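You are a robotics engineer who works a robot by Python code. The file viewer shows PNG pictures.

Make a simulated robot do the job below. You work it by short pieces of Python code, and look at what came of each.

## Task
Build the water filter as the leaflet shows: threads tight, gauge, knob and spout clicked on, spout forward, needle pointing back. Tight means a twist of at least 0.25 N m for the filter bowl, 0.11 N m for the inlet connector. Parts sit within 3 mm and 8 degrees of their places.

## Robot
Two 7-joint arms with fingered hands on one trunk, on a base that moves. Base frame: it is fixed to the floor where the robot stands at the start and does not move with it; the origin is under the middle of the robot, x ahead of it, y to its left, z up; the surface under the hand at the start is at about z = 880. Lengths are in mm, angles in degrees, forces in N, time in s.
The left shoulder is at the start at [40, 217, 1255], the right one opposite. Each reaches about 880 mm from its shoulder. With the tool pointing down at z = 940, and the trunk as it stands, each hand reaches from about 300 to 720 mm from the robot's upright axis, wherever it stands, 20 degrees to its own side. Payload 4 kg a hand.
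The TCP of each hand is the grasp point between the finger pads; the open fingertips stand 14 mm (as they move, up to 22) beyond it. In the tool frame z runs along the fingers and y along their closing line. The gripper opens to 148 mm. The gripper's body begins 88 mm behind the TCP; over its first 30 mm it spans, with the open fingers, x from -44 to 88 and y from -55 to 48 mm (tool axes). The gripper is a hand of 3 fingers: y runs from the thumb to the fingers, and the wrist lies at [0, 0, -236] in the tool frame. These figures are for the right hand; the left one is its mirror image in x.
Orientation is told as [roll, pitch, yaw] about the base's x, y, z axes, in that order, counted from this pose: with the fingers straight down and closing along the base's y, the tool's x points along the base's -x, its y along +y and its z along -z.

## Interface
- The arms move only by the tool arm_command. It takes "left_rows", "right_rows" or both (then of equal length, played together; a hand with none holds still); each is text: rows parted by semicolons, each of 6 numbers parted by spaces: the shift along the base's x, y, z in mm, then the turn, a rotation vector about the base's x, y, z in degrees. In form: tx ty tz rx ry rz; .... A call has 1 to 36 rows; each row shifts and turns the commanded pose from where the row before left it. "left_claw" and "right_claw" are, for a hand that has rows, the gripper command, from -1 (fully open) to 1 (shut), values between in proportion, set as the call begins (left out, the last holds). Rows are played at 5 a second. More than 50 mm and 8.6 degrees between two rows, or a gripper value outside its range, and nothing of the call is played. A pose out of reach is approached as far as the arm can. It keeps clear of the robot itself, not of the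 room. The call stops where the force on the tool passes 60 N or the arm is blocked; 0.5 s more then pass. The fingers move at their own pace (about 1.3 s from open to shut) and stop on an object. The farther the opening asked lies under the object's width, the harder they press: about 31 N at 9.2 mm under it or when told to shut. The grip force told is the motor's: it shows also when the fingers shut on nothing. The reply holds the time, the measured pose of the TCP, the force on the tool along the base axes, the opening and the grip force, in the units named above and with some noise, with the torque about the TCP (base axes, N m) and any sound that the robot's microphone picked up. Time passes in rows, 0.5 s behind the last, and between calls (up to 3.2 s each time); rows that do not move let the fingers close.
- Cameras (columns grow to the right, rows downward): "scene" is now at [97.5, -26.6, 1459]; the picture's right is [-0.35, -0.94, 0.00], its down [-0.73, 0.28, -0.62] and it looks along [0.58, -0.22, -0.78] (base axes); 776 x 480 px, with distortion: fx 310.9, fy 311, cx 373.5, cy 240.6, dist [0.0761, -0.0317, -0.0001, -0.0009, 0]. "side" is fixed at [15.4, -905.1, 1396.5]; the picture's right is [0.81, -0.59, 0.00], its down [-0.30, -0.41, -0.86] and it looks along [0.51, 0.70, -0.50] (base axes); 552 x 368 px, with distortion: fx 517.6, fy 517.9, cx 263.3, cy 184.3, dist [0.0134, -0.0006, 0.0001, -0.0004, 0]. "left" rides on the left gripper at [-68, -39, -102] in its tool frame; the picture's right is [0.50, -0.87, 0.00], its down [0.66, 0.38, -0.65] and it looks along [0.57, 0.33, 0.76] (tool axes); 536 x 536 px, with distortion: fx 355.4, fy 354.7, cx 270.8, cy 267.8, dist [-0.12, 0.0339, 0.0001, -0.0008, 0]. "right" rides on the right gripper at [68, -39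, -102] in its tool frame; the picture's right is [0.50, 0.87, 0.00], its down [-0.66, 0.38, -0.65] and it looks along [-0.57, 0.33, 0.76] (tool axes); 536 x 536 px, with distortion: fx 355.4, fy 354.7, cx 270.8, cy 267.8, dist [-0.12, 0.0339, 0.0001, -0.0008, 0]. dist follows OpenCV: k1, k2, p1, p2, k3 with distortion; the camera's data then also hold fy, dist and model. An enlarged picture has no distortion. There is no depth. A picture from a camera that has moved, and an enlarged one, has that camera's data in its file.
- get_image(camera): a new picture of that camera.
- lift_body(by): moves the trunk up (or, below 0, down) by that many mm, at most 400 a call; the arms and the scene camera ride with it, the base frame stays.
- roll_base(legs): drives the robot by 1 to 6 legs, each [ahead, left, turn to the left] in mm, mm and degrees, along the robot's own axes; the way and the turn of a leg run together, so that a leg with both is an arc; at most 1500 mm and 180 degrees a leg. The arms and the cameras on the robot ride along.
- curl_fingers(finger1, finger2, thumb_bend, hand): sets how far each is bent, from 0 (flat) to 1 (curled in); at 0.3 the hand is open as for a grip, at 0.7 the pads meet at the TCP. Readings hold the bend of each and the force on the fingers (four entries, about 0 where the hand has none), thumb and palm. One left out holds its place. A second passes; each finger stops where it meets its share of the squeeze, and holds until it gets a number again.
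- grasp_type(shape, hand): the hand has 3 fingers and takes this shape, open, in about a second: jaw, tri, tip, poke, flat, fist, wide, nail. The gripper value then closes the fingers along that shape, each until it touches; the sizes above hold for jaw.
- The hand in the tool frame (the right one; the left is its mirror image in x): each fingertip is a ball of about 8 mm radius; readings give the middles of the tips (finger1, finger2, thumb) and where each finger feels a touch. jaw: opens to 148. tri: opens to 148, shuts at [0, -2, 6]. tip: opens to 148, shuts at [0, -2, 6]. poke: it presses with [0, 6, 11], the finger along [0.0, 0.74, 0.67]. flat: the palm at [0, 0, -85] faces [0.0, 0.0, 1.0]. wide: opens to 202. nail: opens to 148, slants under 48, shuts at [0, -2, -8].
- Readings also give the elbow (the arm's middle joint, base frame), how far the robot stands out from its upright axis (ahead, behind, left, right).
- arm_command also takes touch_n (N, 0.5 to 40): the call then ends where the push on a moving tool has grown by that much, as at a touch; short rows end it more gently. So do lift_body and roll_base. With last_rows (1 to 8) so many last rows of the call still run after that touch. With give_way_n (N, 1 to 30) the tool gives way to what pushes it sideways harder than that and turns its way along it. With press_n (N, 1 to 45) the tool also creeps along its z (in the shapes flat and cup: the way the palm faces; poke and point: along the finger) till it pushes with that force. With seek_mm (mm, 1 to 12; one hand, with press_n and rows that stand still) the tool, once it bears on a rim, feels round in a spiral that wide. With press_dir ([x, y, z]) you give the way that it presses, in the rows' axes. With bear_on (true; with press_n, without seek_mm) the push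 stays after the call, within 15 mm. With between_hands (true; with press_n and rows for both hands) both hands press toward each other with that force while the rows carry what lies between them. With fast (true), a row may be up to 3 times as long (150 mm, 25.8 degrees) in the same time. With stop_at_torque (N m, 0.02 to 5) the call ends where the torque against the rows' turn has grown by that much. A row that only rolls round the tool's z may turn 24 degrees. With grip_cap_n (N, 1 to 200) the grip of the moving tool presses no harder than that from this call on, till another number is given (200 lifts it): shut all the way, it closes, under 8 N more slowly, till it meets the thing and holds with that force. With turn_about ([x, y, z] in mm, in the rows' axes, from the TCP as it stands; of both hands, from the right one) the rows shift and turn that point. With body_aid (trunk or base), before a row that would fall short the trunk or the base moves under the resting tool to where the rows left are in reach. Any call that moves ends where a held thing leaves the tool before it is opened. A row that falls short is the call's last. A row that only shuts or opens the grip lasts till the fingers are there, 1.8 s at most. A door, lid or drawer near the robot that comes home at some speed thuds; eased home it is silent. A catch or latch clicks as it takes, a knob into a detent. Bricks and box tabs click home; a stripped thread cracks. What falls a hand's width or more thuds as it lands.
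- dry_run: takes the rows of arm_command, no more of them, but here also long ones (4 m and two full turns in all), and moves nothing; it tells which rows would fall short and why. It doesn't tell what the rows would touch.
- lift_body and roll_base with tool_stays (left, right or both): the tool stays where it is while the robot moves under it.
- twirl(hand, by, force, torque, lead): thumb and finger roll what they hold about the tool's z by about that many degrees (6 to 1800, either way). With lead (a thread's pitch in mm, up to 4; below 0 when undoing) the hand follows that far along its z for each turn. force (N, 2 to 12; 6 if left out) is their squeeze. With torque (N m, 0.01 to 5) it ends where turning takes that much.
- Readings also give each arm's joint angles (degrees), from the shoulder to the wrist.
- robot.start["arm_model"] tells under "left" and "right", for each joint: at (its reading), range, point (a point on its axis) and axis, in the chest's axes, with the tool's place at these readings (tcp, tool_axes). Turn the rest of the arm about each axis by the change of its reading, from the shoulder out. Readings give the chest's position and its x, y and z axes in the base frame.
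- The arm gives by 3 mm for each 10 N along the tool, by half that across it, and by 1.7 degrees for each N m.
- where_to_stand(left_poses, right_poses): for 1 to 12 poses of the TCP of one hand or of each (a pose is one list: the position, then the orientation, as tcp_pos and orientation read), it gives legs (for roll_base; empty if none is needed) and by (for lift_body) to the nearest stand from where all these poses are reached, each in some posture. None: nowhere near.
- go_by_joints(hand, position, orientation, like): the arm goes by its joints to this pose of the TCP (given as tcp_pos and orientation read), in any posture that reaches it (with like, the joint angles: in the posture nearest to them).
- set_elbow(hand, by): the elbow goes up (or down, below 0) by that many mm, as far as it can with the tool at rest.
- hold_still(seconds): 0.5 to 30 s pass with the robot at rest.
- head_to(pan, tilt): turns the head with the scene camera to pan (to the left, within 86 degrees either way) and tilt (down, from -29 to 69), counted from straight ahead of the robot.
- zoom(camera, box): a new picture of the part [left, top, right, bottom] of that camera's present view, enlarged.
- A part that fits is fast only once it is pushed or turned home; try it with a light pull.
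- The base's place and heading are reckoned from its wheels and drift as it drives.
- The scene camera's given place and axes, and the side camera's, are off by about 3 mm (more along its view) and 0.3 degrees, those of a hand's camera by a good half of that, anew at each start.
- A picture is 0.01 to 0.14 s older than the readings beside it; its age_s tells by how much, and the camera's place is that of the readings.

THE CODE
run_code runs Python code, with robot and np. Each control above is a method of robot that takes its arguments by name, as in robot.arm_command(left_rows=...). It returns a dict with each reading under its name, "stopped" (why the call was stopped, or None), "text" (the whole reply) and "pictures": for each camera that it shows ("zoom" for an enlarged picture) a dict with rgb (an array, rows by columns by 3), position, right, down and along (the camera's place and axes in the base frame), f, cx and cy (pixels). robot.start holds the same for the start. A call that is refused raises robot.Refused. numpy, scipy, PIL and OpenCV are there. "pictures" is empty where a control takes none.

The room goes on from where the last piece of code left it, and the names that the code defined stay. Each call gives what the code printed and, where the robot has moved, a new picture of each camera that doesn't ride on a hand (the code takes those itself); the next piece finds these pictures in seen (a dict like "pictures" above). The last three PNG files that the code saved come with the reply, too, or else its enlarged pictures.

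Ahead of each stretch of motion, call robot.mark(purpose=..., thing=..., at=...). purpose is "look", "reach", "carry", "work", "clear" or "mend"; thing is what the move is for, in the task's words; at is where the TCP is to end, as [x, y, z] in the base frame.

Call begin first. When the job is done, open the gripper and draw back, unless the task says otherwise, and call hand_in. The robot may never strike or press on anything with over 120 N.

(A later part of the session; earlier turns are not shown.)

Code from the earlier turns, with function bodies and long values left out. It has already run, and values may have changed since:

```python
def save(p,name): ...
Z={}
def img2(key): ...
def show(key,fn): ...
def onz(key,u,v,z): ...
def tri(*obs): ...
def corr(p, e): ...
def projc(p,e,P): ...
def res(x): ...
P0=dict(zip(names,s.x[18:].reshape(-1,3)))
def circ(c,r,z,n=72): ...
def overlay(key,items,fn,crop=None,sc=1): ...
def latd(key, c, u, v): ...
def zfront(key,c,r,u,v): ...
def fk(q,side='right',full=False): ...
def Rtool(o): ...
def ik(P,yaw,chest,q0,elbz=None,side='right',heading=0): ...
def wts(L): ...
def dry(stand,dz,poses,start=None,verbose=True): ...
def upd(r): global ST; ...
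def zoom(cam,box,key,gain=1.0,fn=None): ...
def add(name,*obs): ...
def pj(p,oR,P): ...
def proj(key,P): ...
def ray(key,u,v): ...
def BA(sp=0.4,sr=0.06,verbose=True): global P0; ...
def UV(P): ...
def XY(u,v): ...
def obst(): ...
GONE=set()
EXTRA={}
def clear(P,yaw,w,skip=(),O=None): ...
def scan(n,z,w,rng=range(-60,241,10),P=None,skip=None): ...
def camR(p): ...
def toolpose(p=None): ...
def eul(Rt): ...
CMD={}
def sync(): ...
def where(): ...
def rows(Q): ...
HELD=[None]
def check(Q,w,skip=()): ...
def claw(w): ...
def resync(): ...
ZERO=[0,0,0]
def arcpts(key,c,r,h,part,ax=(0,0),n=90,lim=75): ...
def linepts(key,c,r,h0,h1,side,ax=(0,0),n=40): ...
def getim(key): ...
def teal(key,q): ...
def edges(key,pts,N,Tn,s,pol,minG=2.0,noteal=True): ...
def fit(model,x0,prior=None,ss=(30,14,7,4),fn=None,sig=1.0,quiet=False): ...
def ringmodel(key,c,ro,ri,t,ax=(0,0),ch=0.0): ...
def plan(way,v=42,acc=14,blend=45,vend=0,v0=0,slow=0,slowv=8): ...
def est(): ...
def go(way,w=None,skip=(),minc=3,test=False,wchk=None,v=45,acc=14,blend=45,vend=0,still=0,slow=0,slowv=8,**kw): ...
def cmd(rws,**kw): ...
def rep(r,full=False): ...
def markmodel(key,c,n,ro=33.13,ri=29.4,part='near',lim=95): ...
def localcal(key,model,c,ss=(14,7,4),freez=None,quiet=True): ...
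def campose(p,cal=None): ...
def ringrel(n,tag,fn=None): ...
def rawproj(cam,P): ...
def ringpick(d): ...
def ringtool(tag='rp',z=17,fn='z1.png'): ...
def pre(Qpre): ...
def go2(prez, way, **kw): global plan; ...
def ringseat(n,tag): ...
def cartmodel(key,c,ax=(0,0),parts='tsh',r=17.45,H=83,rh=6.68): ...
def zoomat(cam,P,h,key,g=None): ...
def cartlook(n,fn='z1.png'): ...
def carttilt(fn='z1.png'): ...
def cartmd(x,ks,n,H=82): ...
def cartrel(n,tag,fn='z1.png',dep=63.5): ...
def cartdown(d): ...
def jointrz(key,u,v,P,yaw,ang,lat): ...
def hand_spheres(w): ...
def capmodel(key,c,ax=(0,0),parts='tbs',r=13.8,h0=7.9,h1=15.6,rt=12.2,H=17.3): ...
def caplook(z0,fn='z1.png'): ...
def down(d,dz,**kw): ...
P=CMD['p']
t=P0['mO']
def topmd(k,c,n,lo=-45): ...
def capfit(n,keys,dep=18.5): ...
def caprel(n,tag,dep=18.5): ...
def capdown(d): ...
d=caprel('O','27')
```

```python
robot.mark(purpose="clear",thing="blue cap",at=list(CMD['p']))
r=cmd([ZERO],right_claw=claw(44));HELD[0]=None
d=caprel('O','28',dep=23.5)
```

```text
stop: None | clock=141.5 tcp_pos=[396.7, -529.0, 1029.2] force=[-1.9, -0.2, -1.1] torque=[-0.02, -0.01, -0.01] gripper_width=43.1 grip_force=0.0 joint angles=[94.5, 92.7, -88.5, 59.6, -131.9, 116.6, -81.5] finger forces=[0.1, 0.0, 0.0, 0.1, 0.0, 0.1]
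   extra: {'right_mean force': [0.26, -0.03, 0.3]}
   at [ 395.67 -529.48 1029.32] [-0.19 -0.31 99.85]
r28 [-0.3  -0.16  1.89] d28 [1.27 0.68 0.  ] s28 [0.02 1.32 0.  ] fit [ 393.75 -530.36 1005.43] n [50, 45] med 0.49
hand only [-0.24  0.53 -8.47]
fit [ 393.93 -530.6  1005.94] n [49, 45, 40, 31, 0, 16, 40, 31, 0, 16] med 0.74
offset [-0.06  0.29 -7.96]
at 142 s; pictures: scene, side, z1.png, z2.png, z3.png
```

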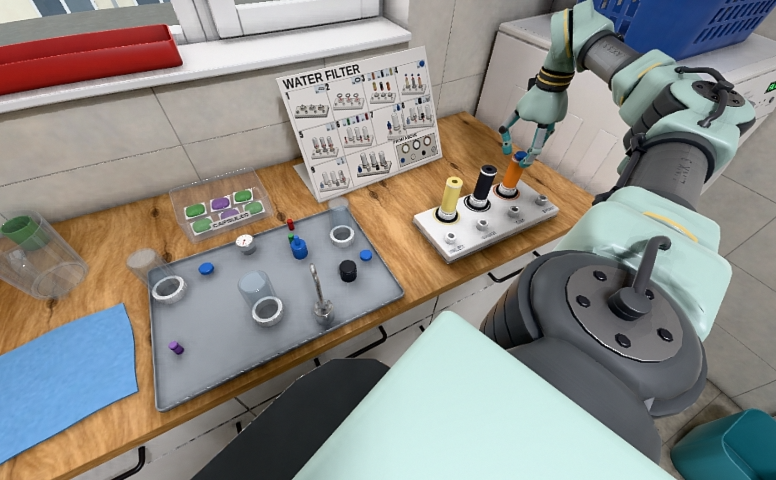

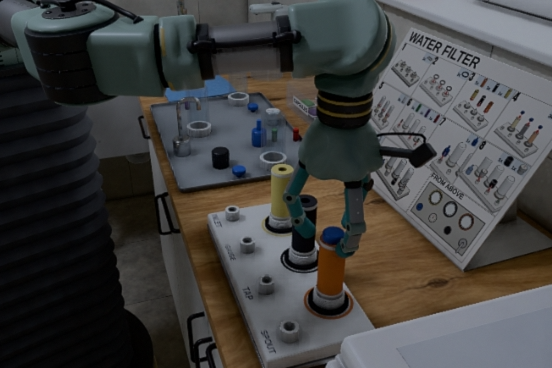

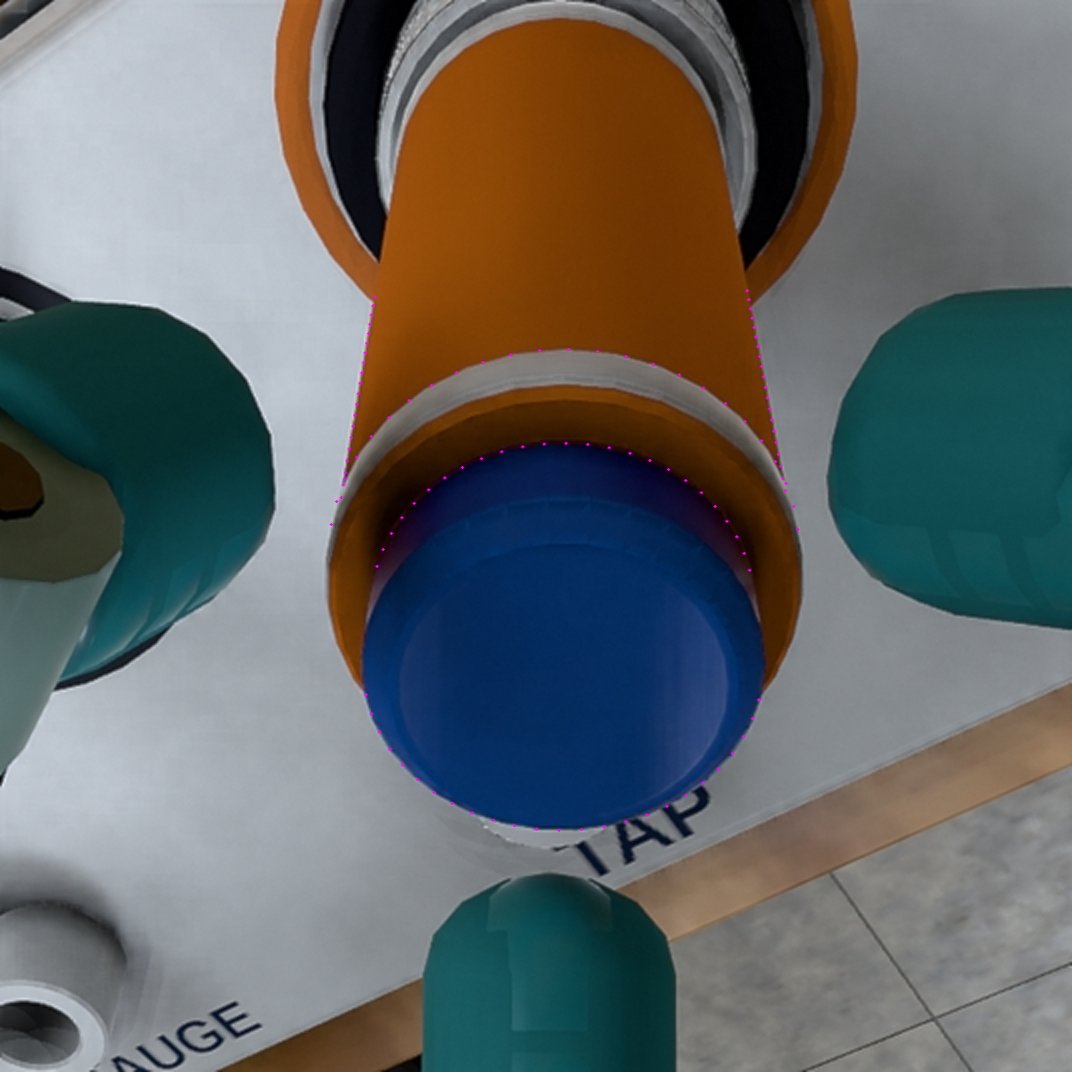

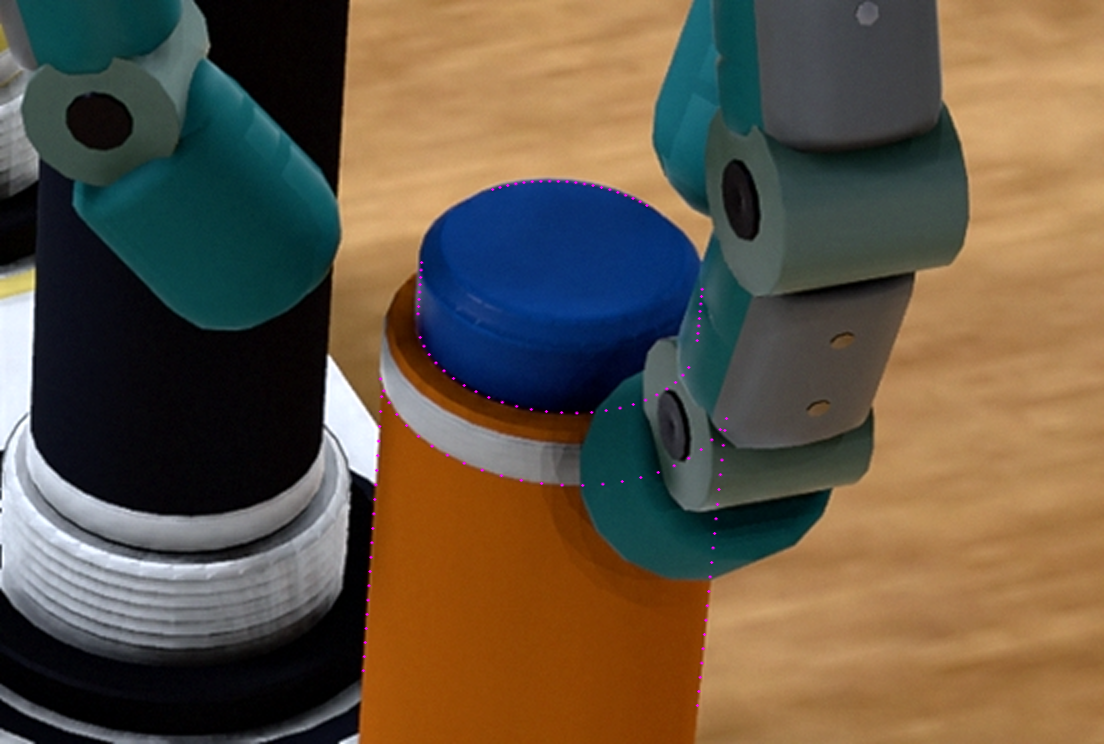

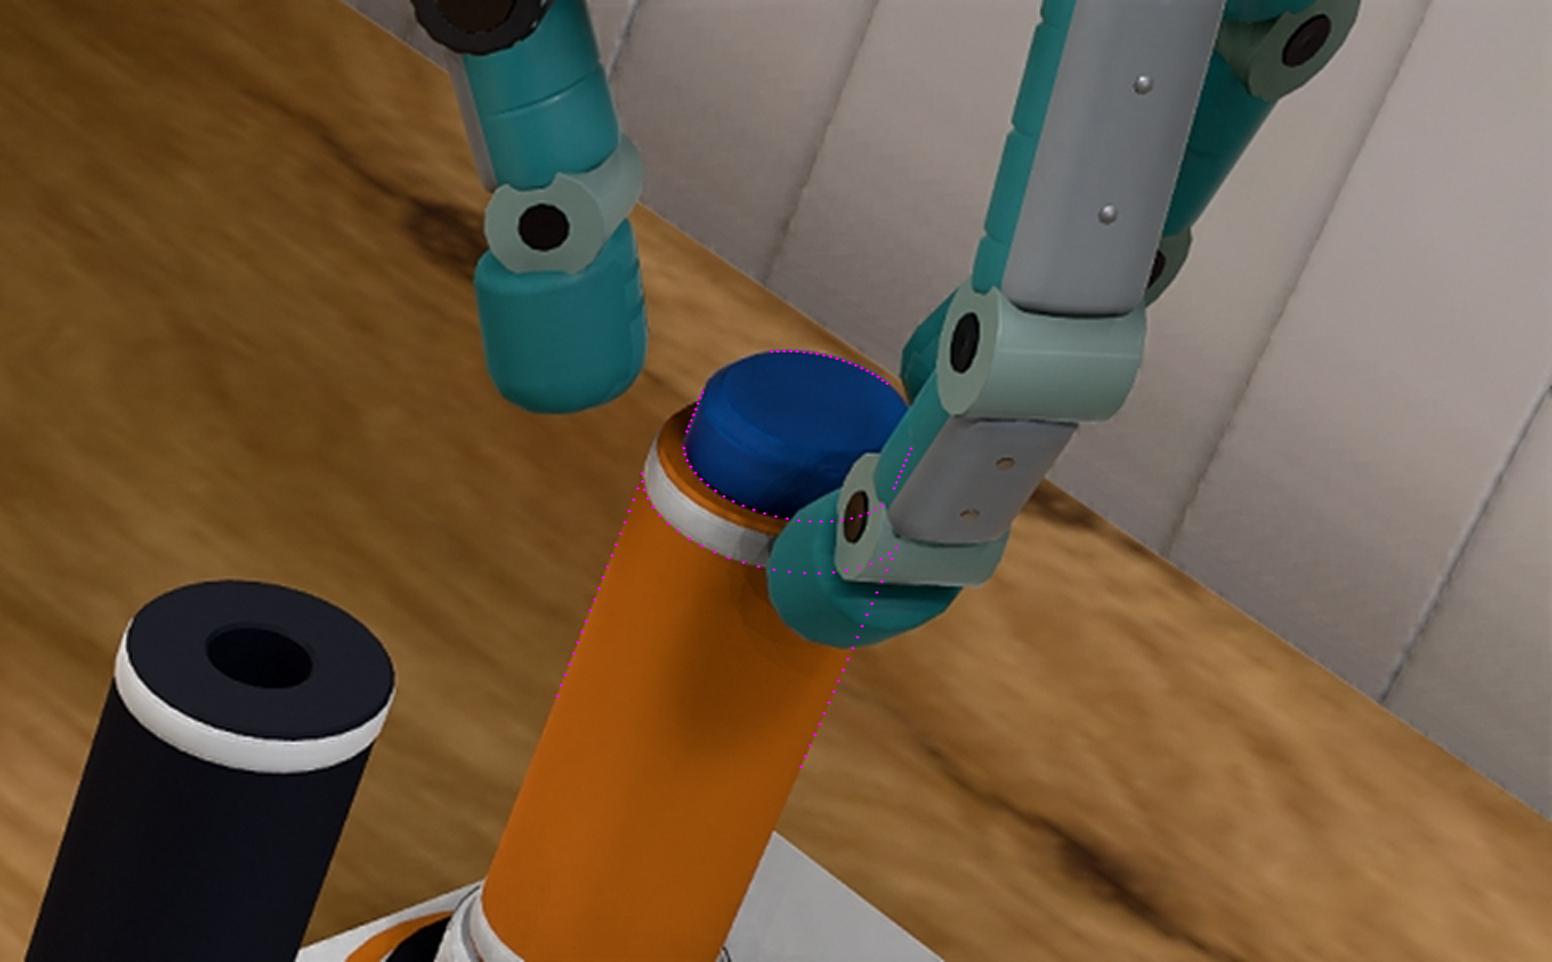

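```python
EXTRA['Ocart']=[(P0['mO'],17.6,1014),(P0['mO'],14,1023.5)]
P=CMD['p'];CMD['yaw']=100;c=P0['cap2']+[-.3,.5,0]
robot.mark(purpose="reach",thing="second blue cap",at=[c[0],c[1],902])
r=go([[P[0],P[1],1075,100],[c[0]-8,c[1]-25,1050,102],[c[0],c[1],990,102],[c[0],c[1],924,102]],blend=[(40,60),(60,30),20],skip=('cap2','Ocart'),wchk=44)
d=caplook(882.5)
```

```text
rows 23 clear (16.9, 'bowl3', array([731., 132., 944., 102.])) every row is in reach
stop: None | clock=147.3 tcp_pos=[730.5, 134.1, 924.9] force=[-0.9, 0.2, -0.2] torque=[-0.02, 0.02, 0.02] gripper_width=43.6 grip_force=0.0 joint angles=[77.6, 14.7, -82.9, 61.7, -136.3, 106.1, 1.6] finger forces=[0.0, 0.0, 0.1, 0.0, 0.0, 0.1]
   est [730.79 133.08 924.38] aim [731.44 131.82 924.   102.  ] [ -0.16   0.03 101.77]
fit [731.77 133.59 883.72] n [50, 46, 16, 15] med 0.76
rel [  1.33   0.26 -40.53]
at 147 s; pictures: scene, side, z1.png
```

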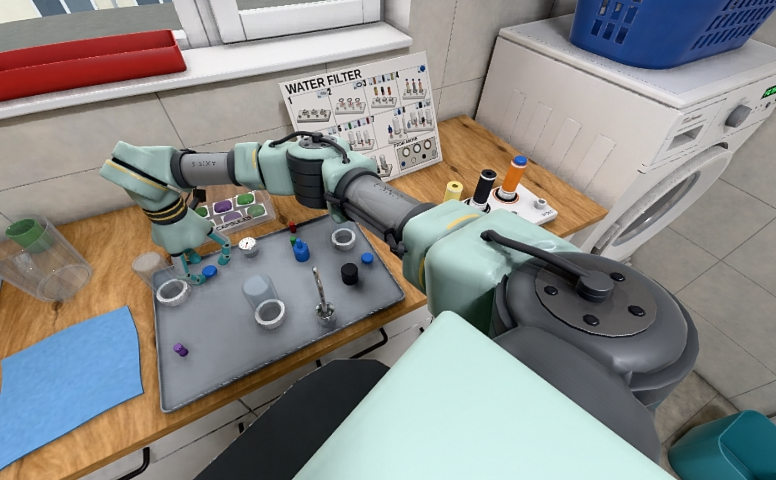

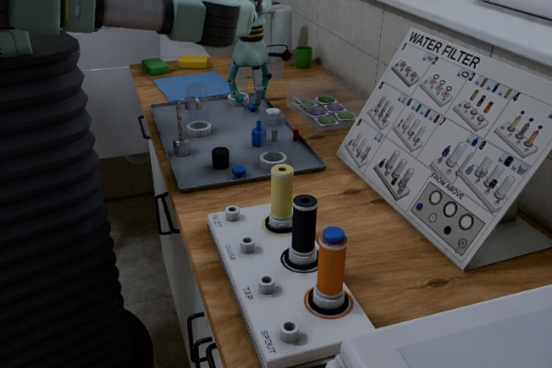

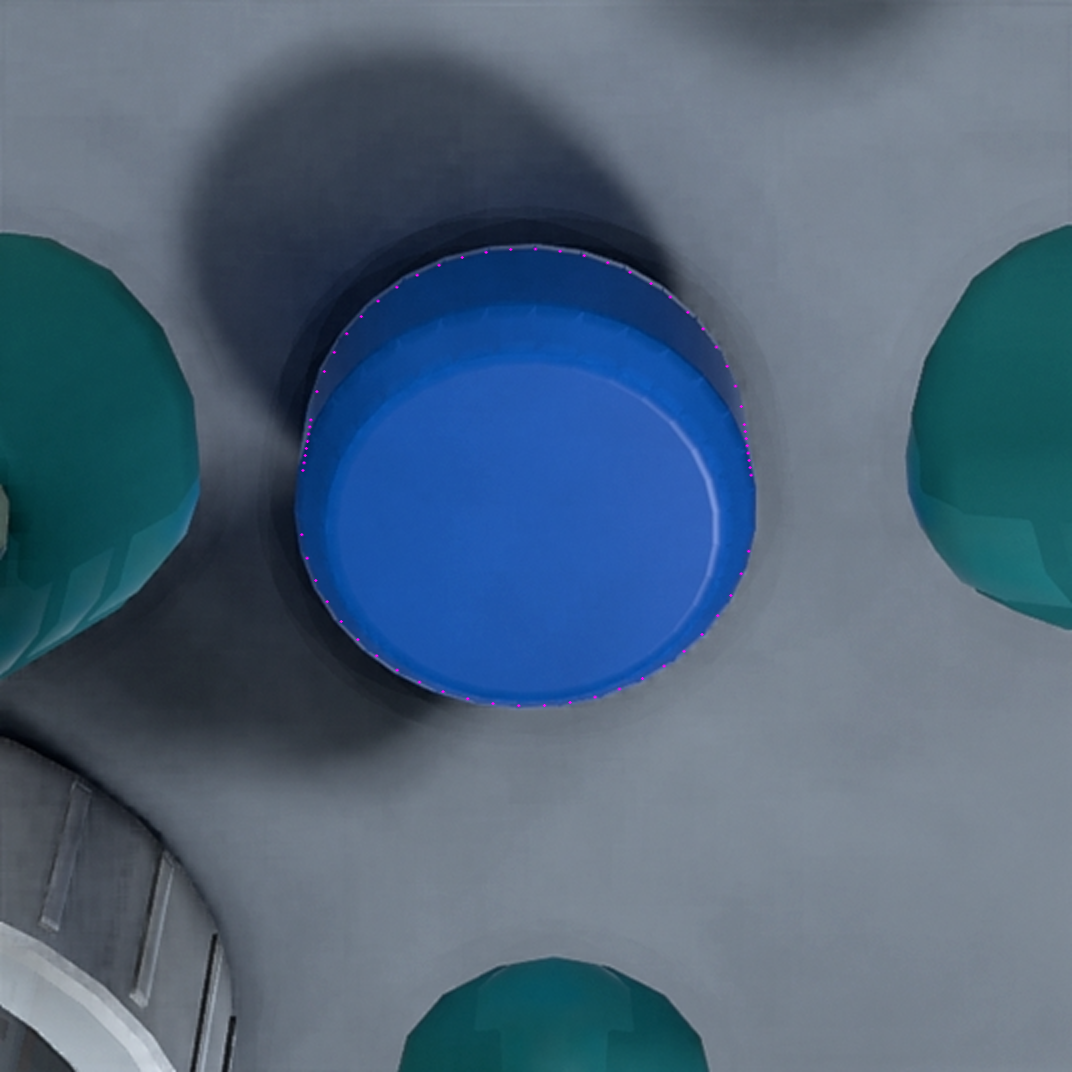

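```python
def cappick(d,w=39):
    down(d,d[2]+18.8,right_claw=claw(w))
    d=caplook(CMD['p'][2]-19)
    assert np.hypot(d[0],d[1])<3
    r=cmd([[d[0]*.5,d[1]*.5,(d[2]+19.2)*.7]]+[ZERO]*4,right_claw=1,grip_cap_n=10)
    d=caplook(CMD['p'][2]-19);assert 21<r['right_gripper_width']<27 and r['right_grip_force']>6;return d
d=cappick(d);dep=-d[2]
GONE.add('cap2');HELD[0]=(14,dep+1);P=CMD['p'];t=P0['mK'];CMD['yaw']=102
robot.mark(purpose="carry",thing="second blue cap",at=[t[0],t[1],1029])
r=go([[P[0],P[1],1060,102],[t[0]+10,t[1]+20,1082,100],[t[0],t[1],1018.5+dep,100]],slow=1,blend=[(25,50),(80,40)],skip=('rim','Kcart'),minc=5)
d=caprel('K','29',dep)
```

```text
stop: None | clock=148.4 tcp_pos=[732.6, 133.7, 900.3] force=[0.5, -1.2, -0.2] torque=[0.01, 0.02, 0.0] gripper_width=36.9 grip_force=0.1 joint angles=[75.6, 14.0, -82.9, 59.4, -136.5, 103.5, 1.4] finger forces=[0.0, 0.0, 0.1, 0.0, 0.0, 0.1]
   at [732.24 132.56 901.27] [ -0.06   0.09 101.85]
fit [731.72 133.12 884.24] n [45, 49, 15, 13] med 0.86
rel [ -0.16   1.71 -18.01]
stop: None | clock=149.7 tcp_pos=[732.3, 132.5, 902.5] force=[-0.5, 1.2, 0.1] torque=[0.02, 0.01, 0.01] gripper_width=21.9 grip_force=7.2 joint angles=[75.7, 14.0, -83.0, 59.5, -136.5, 103.6, 1.4] finger forces=[8.2, 8.9, 0.0, 0.0, 8.9, 0.0]
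   extra: {'right_mean force': [-0.06, 0.05, 0.03], 'right_touch': [[11.6, 7.2, 4.6], [-11.6, 8.0, 6.1], [-1.3, -12.5, 6.2]]}
   at [732.16 132.85 902.4 ] [ -0.2   -0.03 101.71]
fit [729.74 133.71 884.51] n [37, 26, 7, 8] med 0.88
rel [ -2.29   0.52 -17.79]
rows 23 clear (6.0, 'bowl3', array([732., 133., 904., 102.])) every row is in reach
stop: None | clock=155.7 tcp_pos=[422.4, -441.4, 1034.8] force=[-0.1, 0.0, -0.3] torque=[-0.04, 0.01, 0.02] gripper_width=20.8 grip_force=7.1 joint angles=[92.9, 96.0, -87.8, 83.6, -129.6, 116.3, -60.5] finger forces=[6.4, 7.4, 0.1, 0.0, 7.8, 0.0]
   extra: {'right_touch': [[12.2, 6.7, 6.0], [-11.8, 8.2, 6.1], [-0.5, -13.8, 6.6]]}
   est [ 422.53 -441.33 1035.41] aim [ 423.6  -440.92 1036.29  100.  ] [-0.32 -0.14 99.8 ]
r29 [-1.93  0.52  0.64] d29 [ 0.13 -0.02  0.  ] s29 [-1.07  0.34  0.  ] fit [ 422.28 -442.24 1017.06] n [34, 25] med 0.62
hand only [-1.32 -1.32  3.16]
fit [ 422.28 -442.29 1017.11] n [34, 25, 38, 19, 0, 5, 32, 16, 0, 0] med 0.53
offset [-1.32 -1.37  3.21]
at 156 s; pictures: scene, side, z1.png, z2.png, z3.png
```

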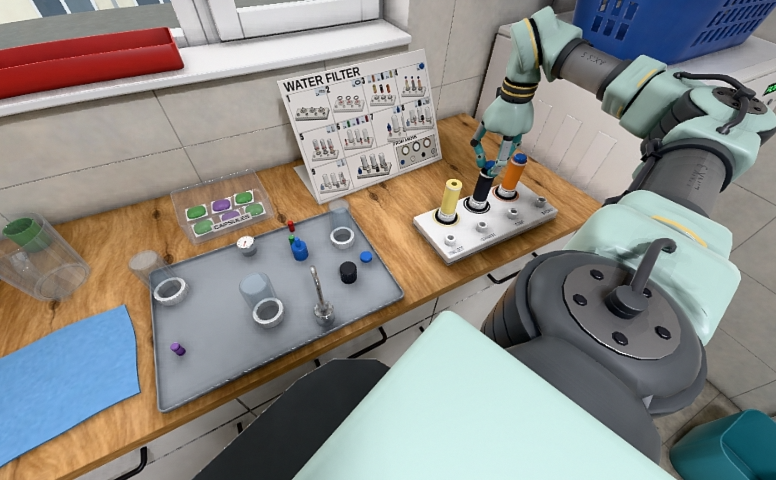

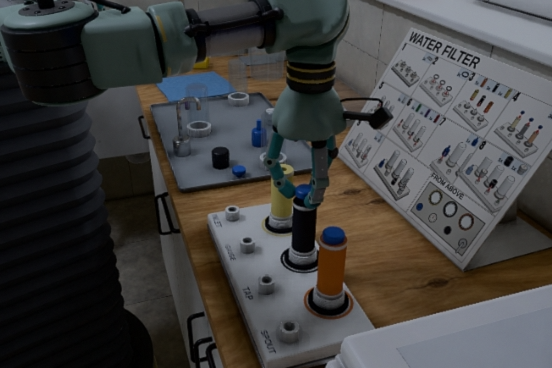

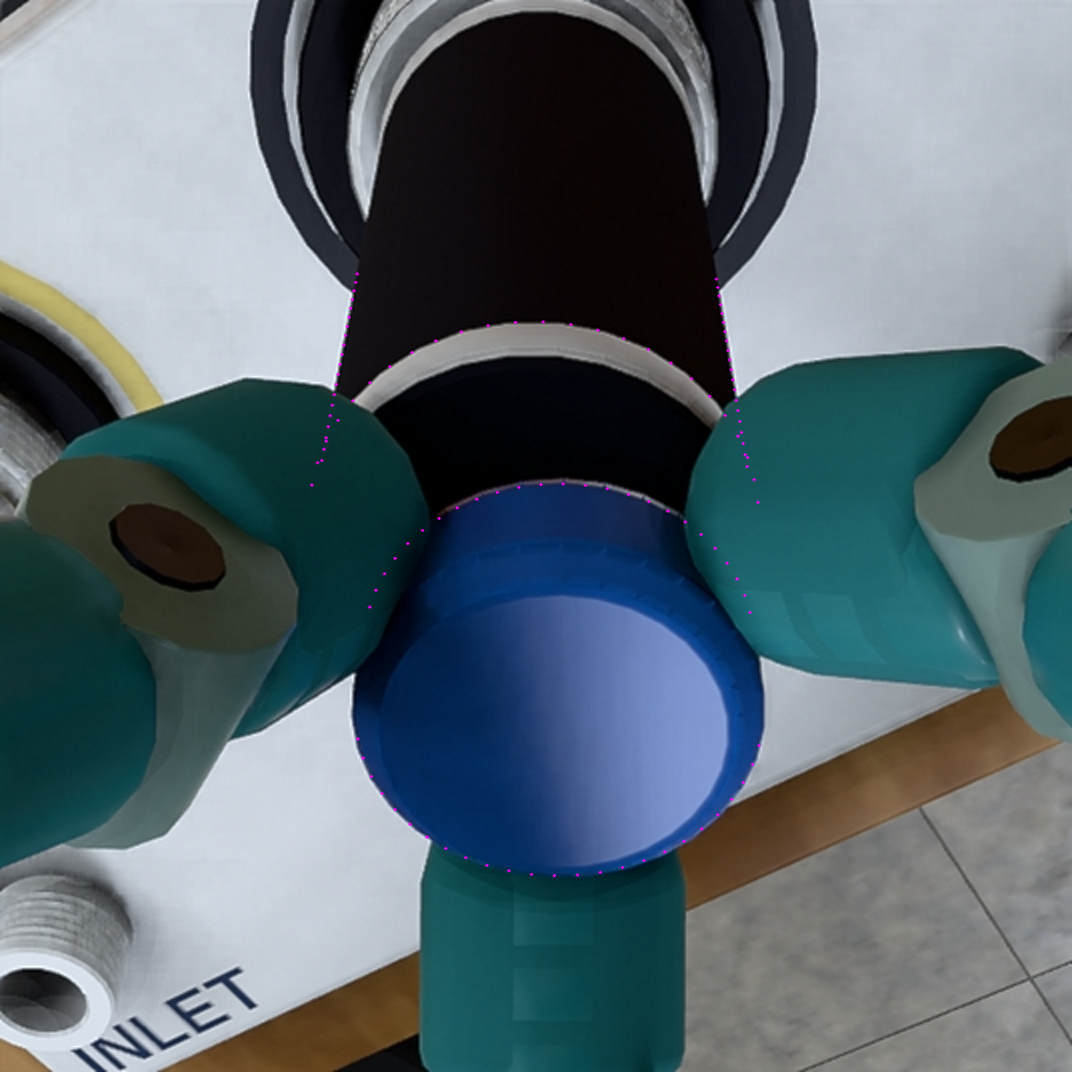

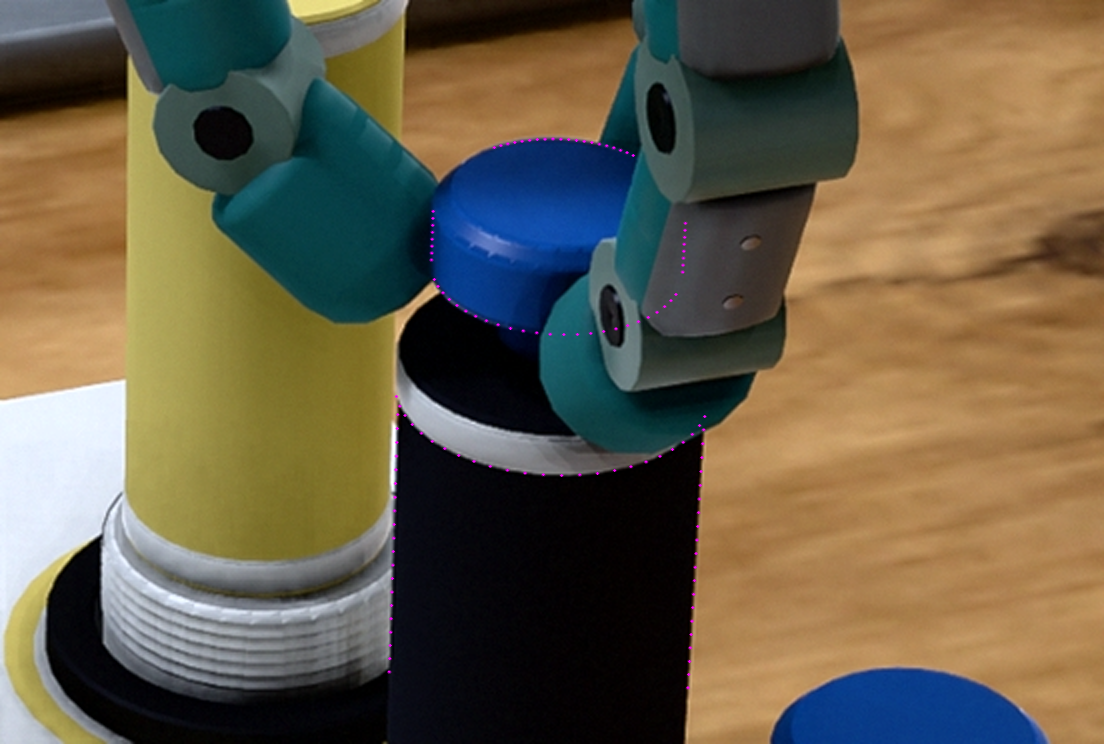

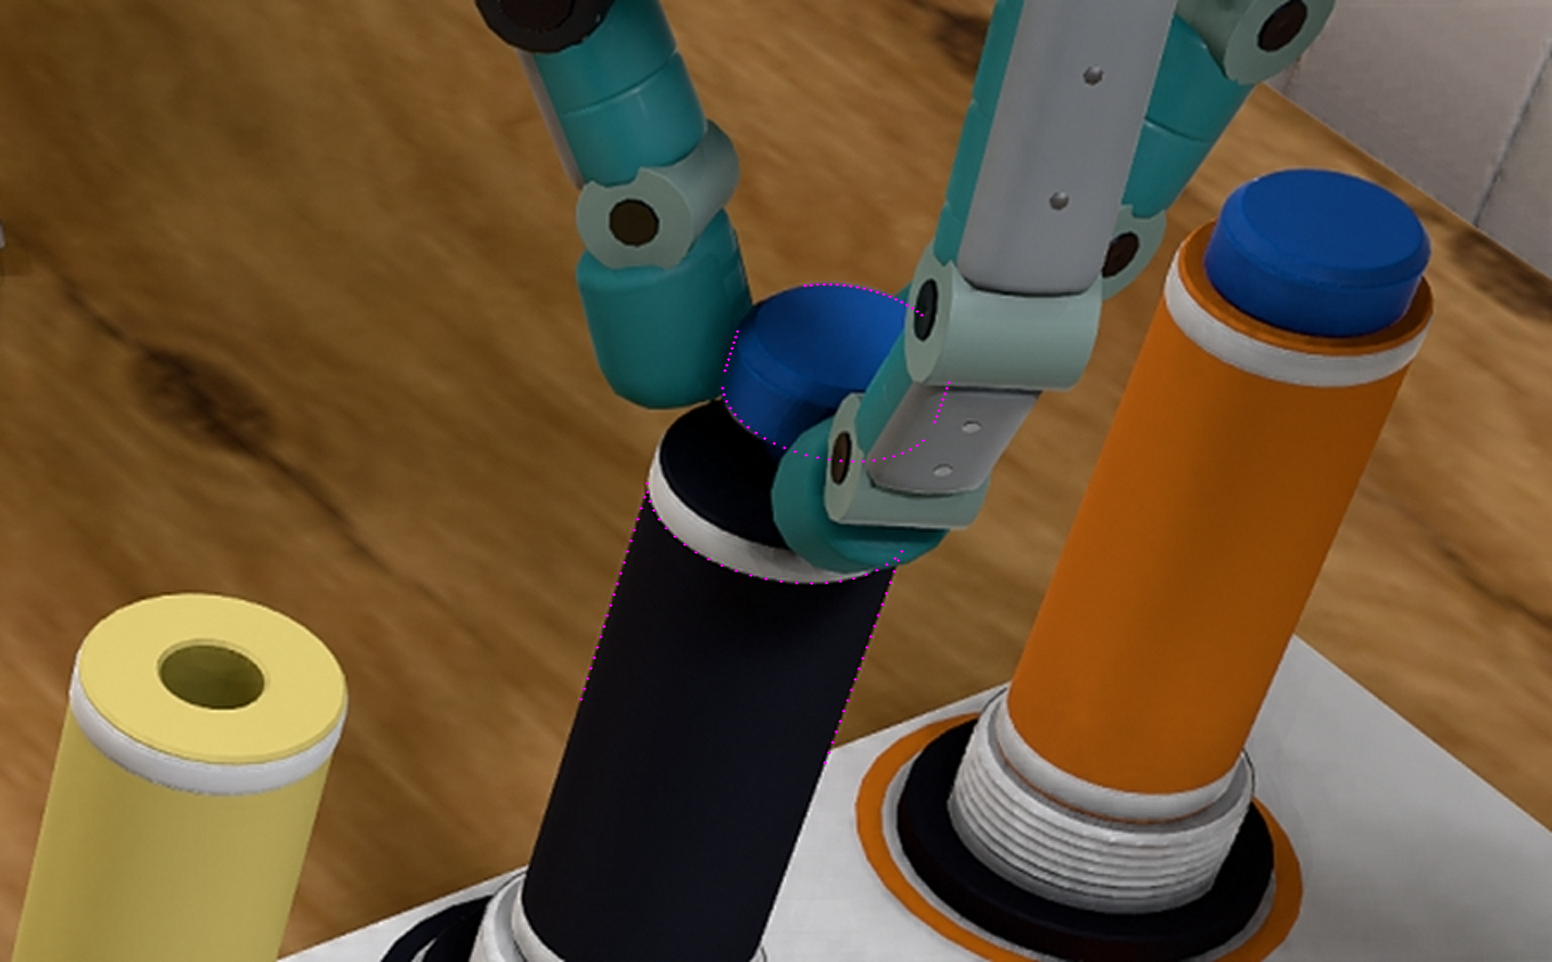

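```python
r=capdown(d)
d=caprel('K','30',dep)
assert d[2]<-1.8 and np.hypot(d[0],d[1])<1.3
robot.mark(purpose="clear",thing="second blue cap",at=list(CMD['p']))
r=cmd([ZERO],right_claw=claw(43));HELD[0]=None
d=caprel('K','31',dep+8+d[2])
```

```text
stop: stopped in row 8 (right hand): the force on the tool changed by as much as was asked; the commanded pose now lies on the row's line, as far along as the tool got | clock=157.8 tcp_pos=[424.8, -439.8, 1029.6] force=[-0.5, 0.0, -0.9] torque=[-0.04, 0.01, -0.03] gripper_width=21.3 grip_force=8.7 joint angles=[92.4, 95.8, -88.5, 83.8, -128.5, 114.6, -59.2] finger forces=[7.9, 9.0, 0.0, 0.1, 9.3, 0.0]
   extra: {'right_touch': [[11.9, 7.2, 5.9], [-12.6, 8.0, 5.7], [0.2, -13.4, 5.9]], 'stopped in row 8 (right hand)': "the force on the tool changed by as much as was asked; the commanded pose now lies on the row's line, as far along as the tool got"}
   at [ 424.63 -439.67 1029.12] [-0.33 -0.14 99.75]
r30 [-0.96  0.86  0.06] d30 [0.63 0.34 0.  ] s30 [-0.69  0.56  0.  ] fit [ 423.72 -440.07 1011.22] n [30, 24] med 0.43
hand only [ 0.12  0.85 -2.68]
fit [ 423.79 -440.23 1011.4 ] n [31, 24, 36, 14, 0, 5, 34, 16, 0, 2] med 0.93
offset [ 0.19  0.69 -2.5 ]
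stop: None | clock=159.2 tcp_pos=[424.8, -439.8, 1029.5] force=[-1.1, 0.1, 0.4] torque=[-0.03, 0.0, 0.01] gripper_width=41.3 grip_force=0.1 joint angles=[92.4, 95.8, -88.5, 83.8, -128.4, 114.5, -59.1] finger forces=[0.1, 0.1, 0.1, 0.1, 0.0, 0.1]
   extra: {'right_mean force': [0.03, -0.1, 0.12]}
   at [ 424.61 -439.68 1029.05] [-0.36 -0.12 99.75]
r31 [-1.11  0.79  0.04] d31 [0.38 0.15 0.  ] s31 [-0.81  0.48  0.  ] fit [ 430.26 -448.51 1018.1 ] n [28, 29] med 1.25
hand only [ 6.66 -7.59  4.2 ]
fit [ 430.2  -448.55 1018.09] n [27, 28, 5, 3, 0, 0, 0, 0, 8, 0] med 1.2
offset [ 6.6  -7.63  4.19]
at 159 s; pictures: scene, side, z1.png, z2.png, z3.png
```

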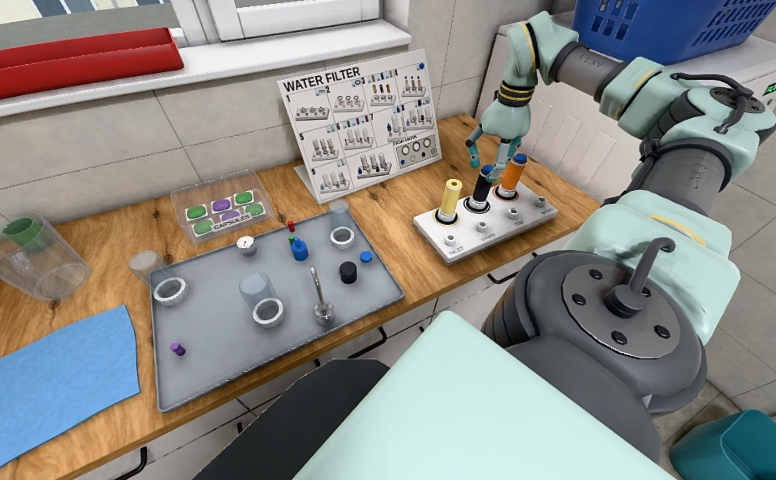

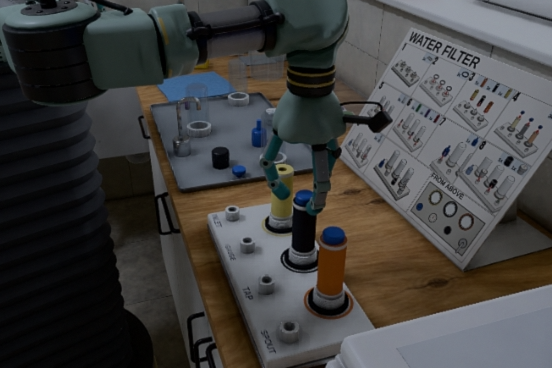

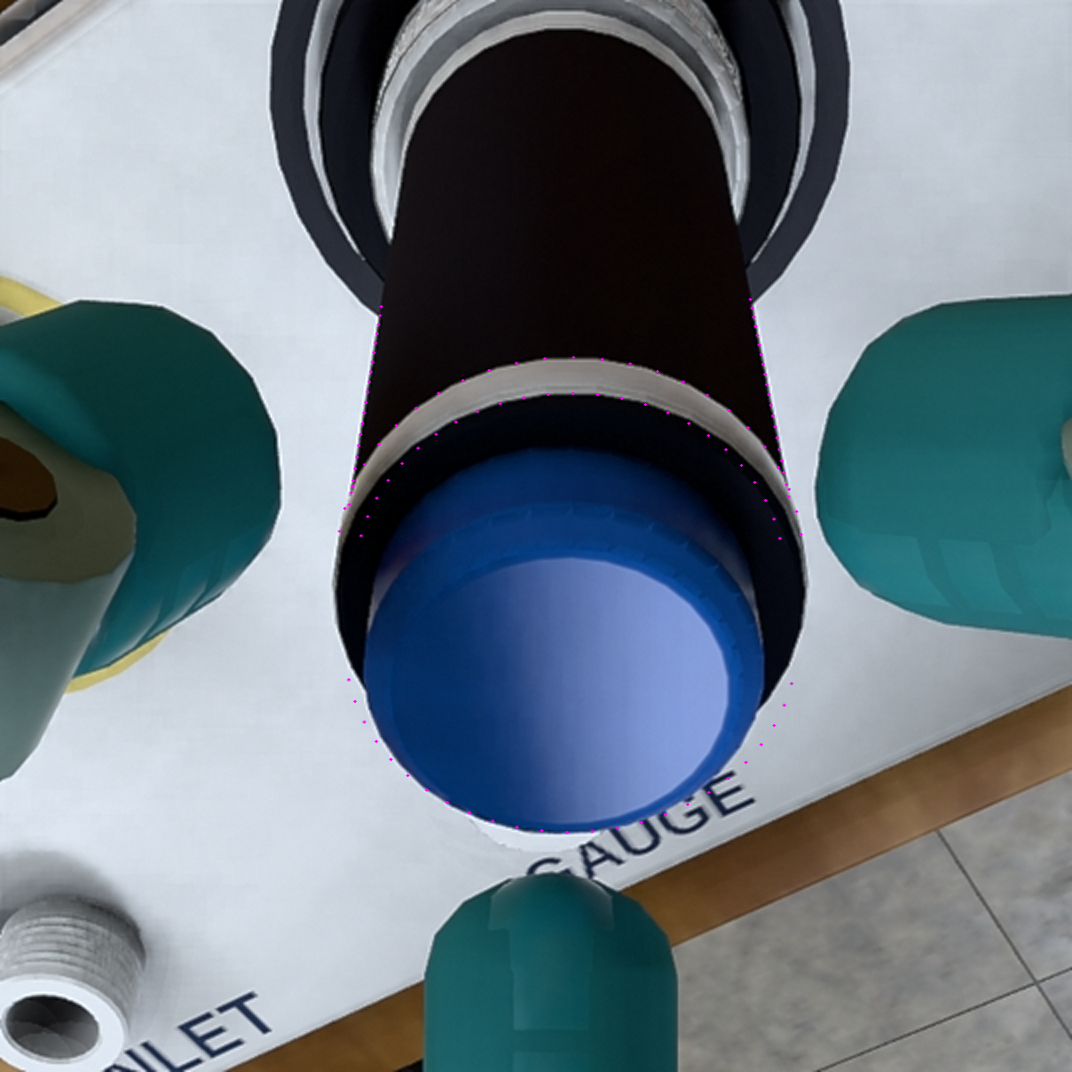

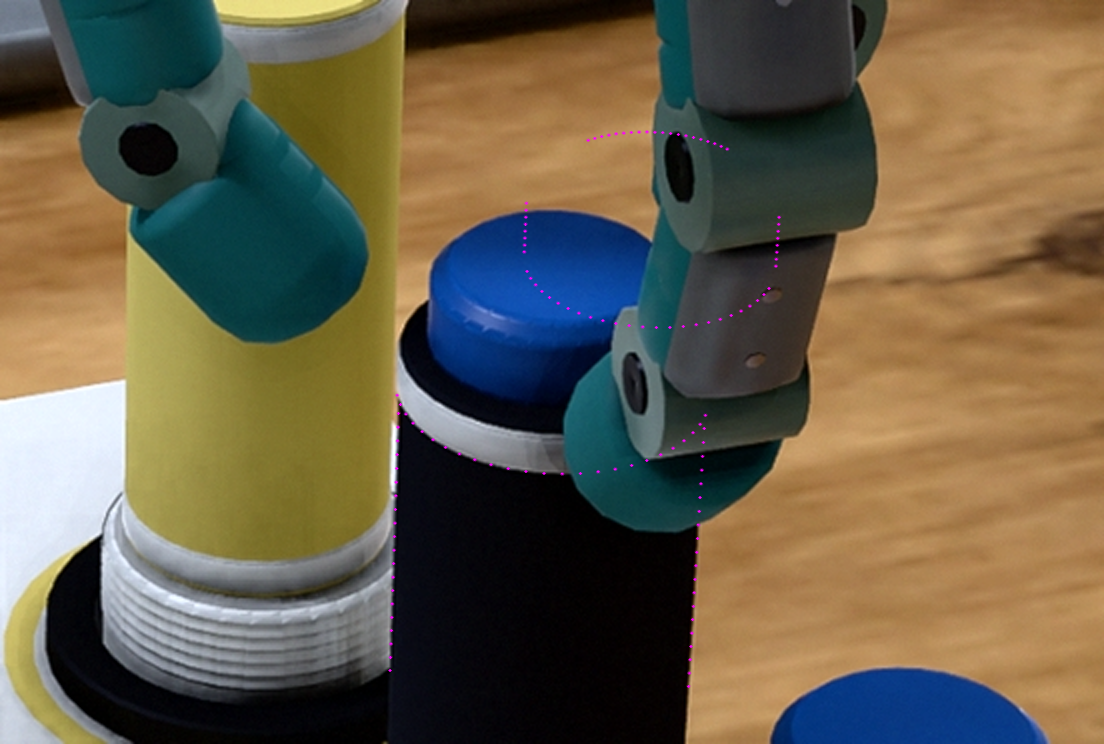

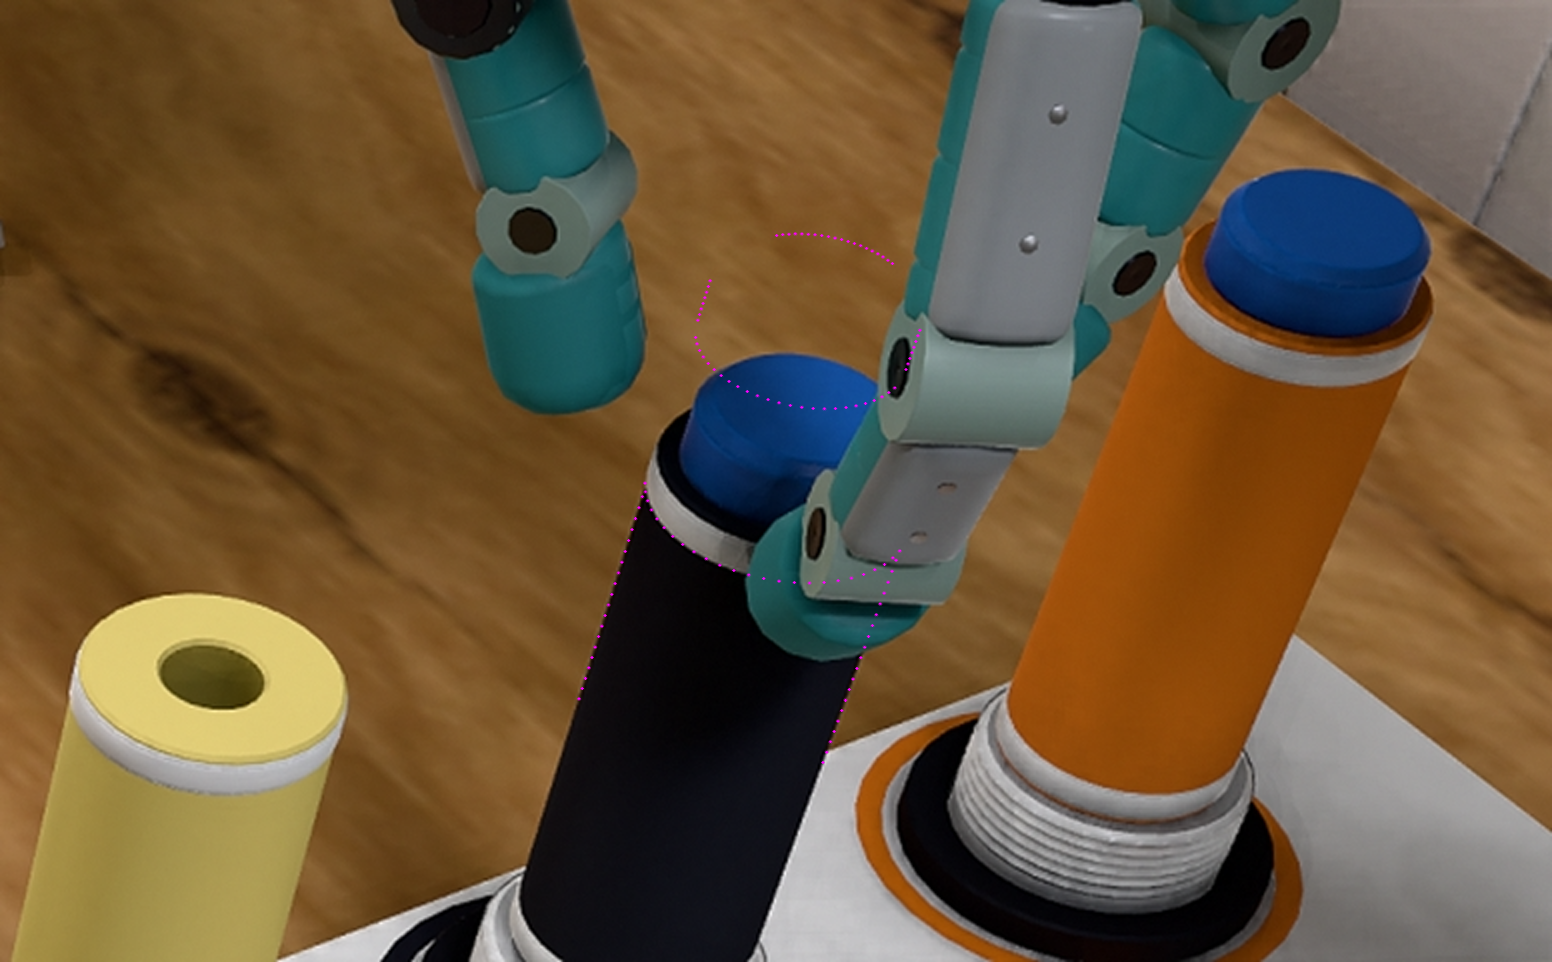

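```python
top=np.array([*P0['mK'][:2],1013.9])
y=fit(lambda y:sum([capmodel(k,y[:3],parts='cb' if k[0]=='r' else 'tbs') for k in ['r31','d31','s31']],[]),top+[0,0,-8],ss=(14,7,4));print(y-top)
EXTRA['Kcart']=[(P0['mK'],17.6,1014),(P0['mK'],14,1023.5)]
P=CMD['p'];CMD['yaw']=100;c=P0['cap1']
robot.mark(purpose="reach",thing="third blue cap",at=[c[0],c[1],902])
r=go([[P[0],P[1],1070,100],[c[0]-12,c[1]-10,1055,35],[c[0],c[1],985,35],[c[0],c[1],935,35]],blend=[(40,60),(60,35),20],skip=('cap1','Kcart'),w=38)
d=caplook(882.5)
zoom("right",[0,0,536,536],'tmp',1.0,'z2.png')
```

```text
fit [ 423.89 -440.46 1006.07] n [49, 5, 40, 21, 0, 16, 40, 10, 0, 16] med 0.55
[ 0.29  0.46 -7.83]
rows 15 clear (13.3, 'knob', array([ 514., -132.,  935.,   35.])) every row is in reach
stop: None | clock=163.0 tcp_pos=[514.5, -131.2, 935.5] force=[0.5, -0.2, -0.4] torque=[0.0, 0.01, 0.0] gripper_width=37.7 grip_force=0.0 joint angles=[75.6, 70.2, -88.1, 118.8, -130.4, 98.9, 74.9] finger forces=[0.0, 0.1, 0.0, 0.0, 0.0, 0.1]
   est [ 514.31 -131.12  935.15] aim [ 514.  -132.1  935.    35. ] [-0.14  0.05 34.63]
fit [ 514.67 -129.94  883.35] n [50, 43, 16, 16] med 0.6
rel [  0.25   0.12 -51.6 ]
at 163 s; pictures: scene, side, z1.png, z2.png
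```

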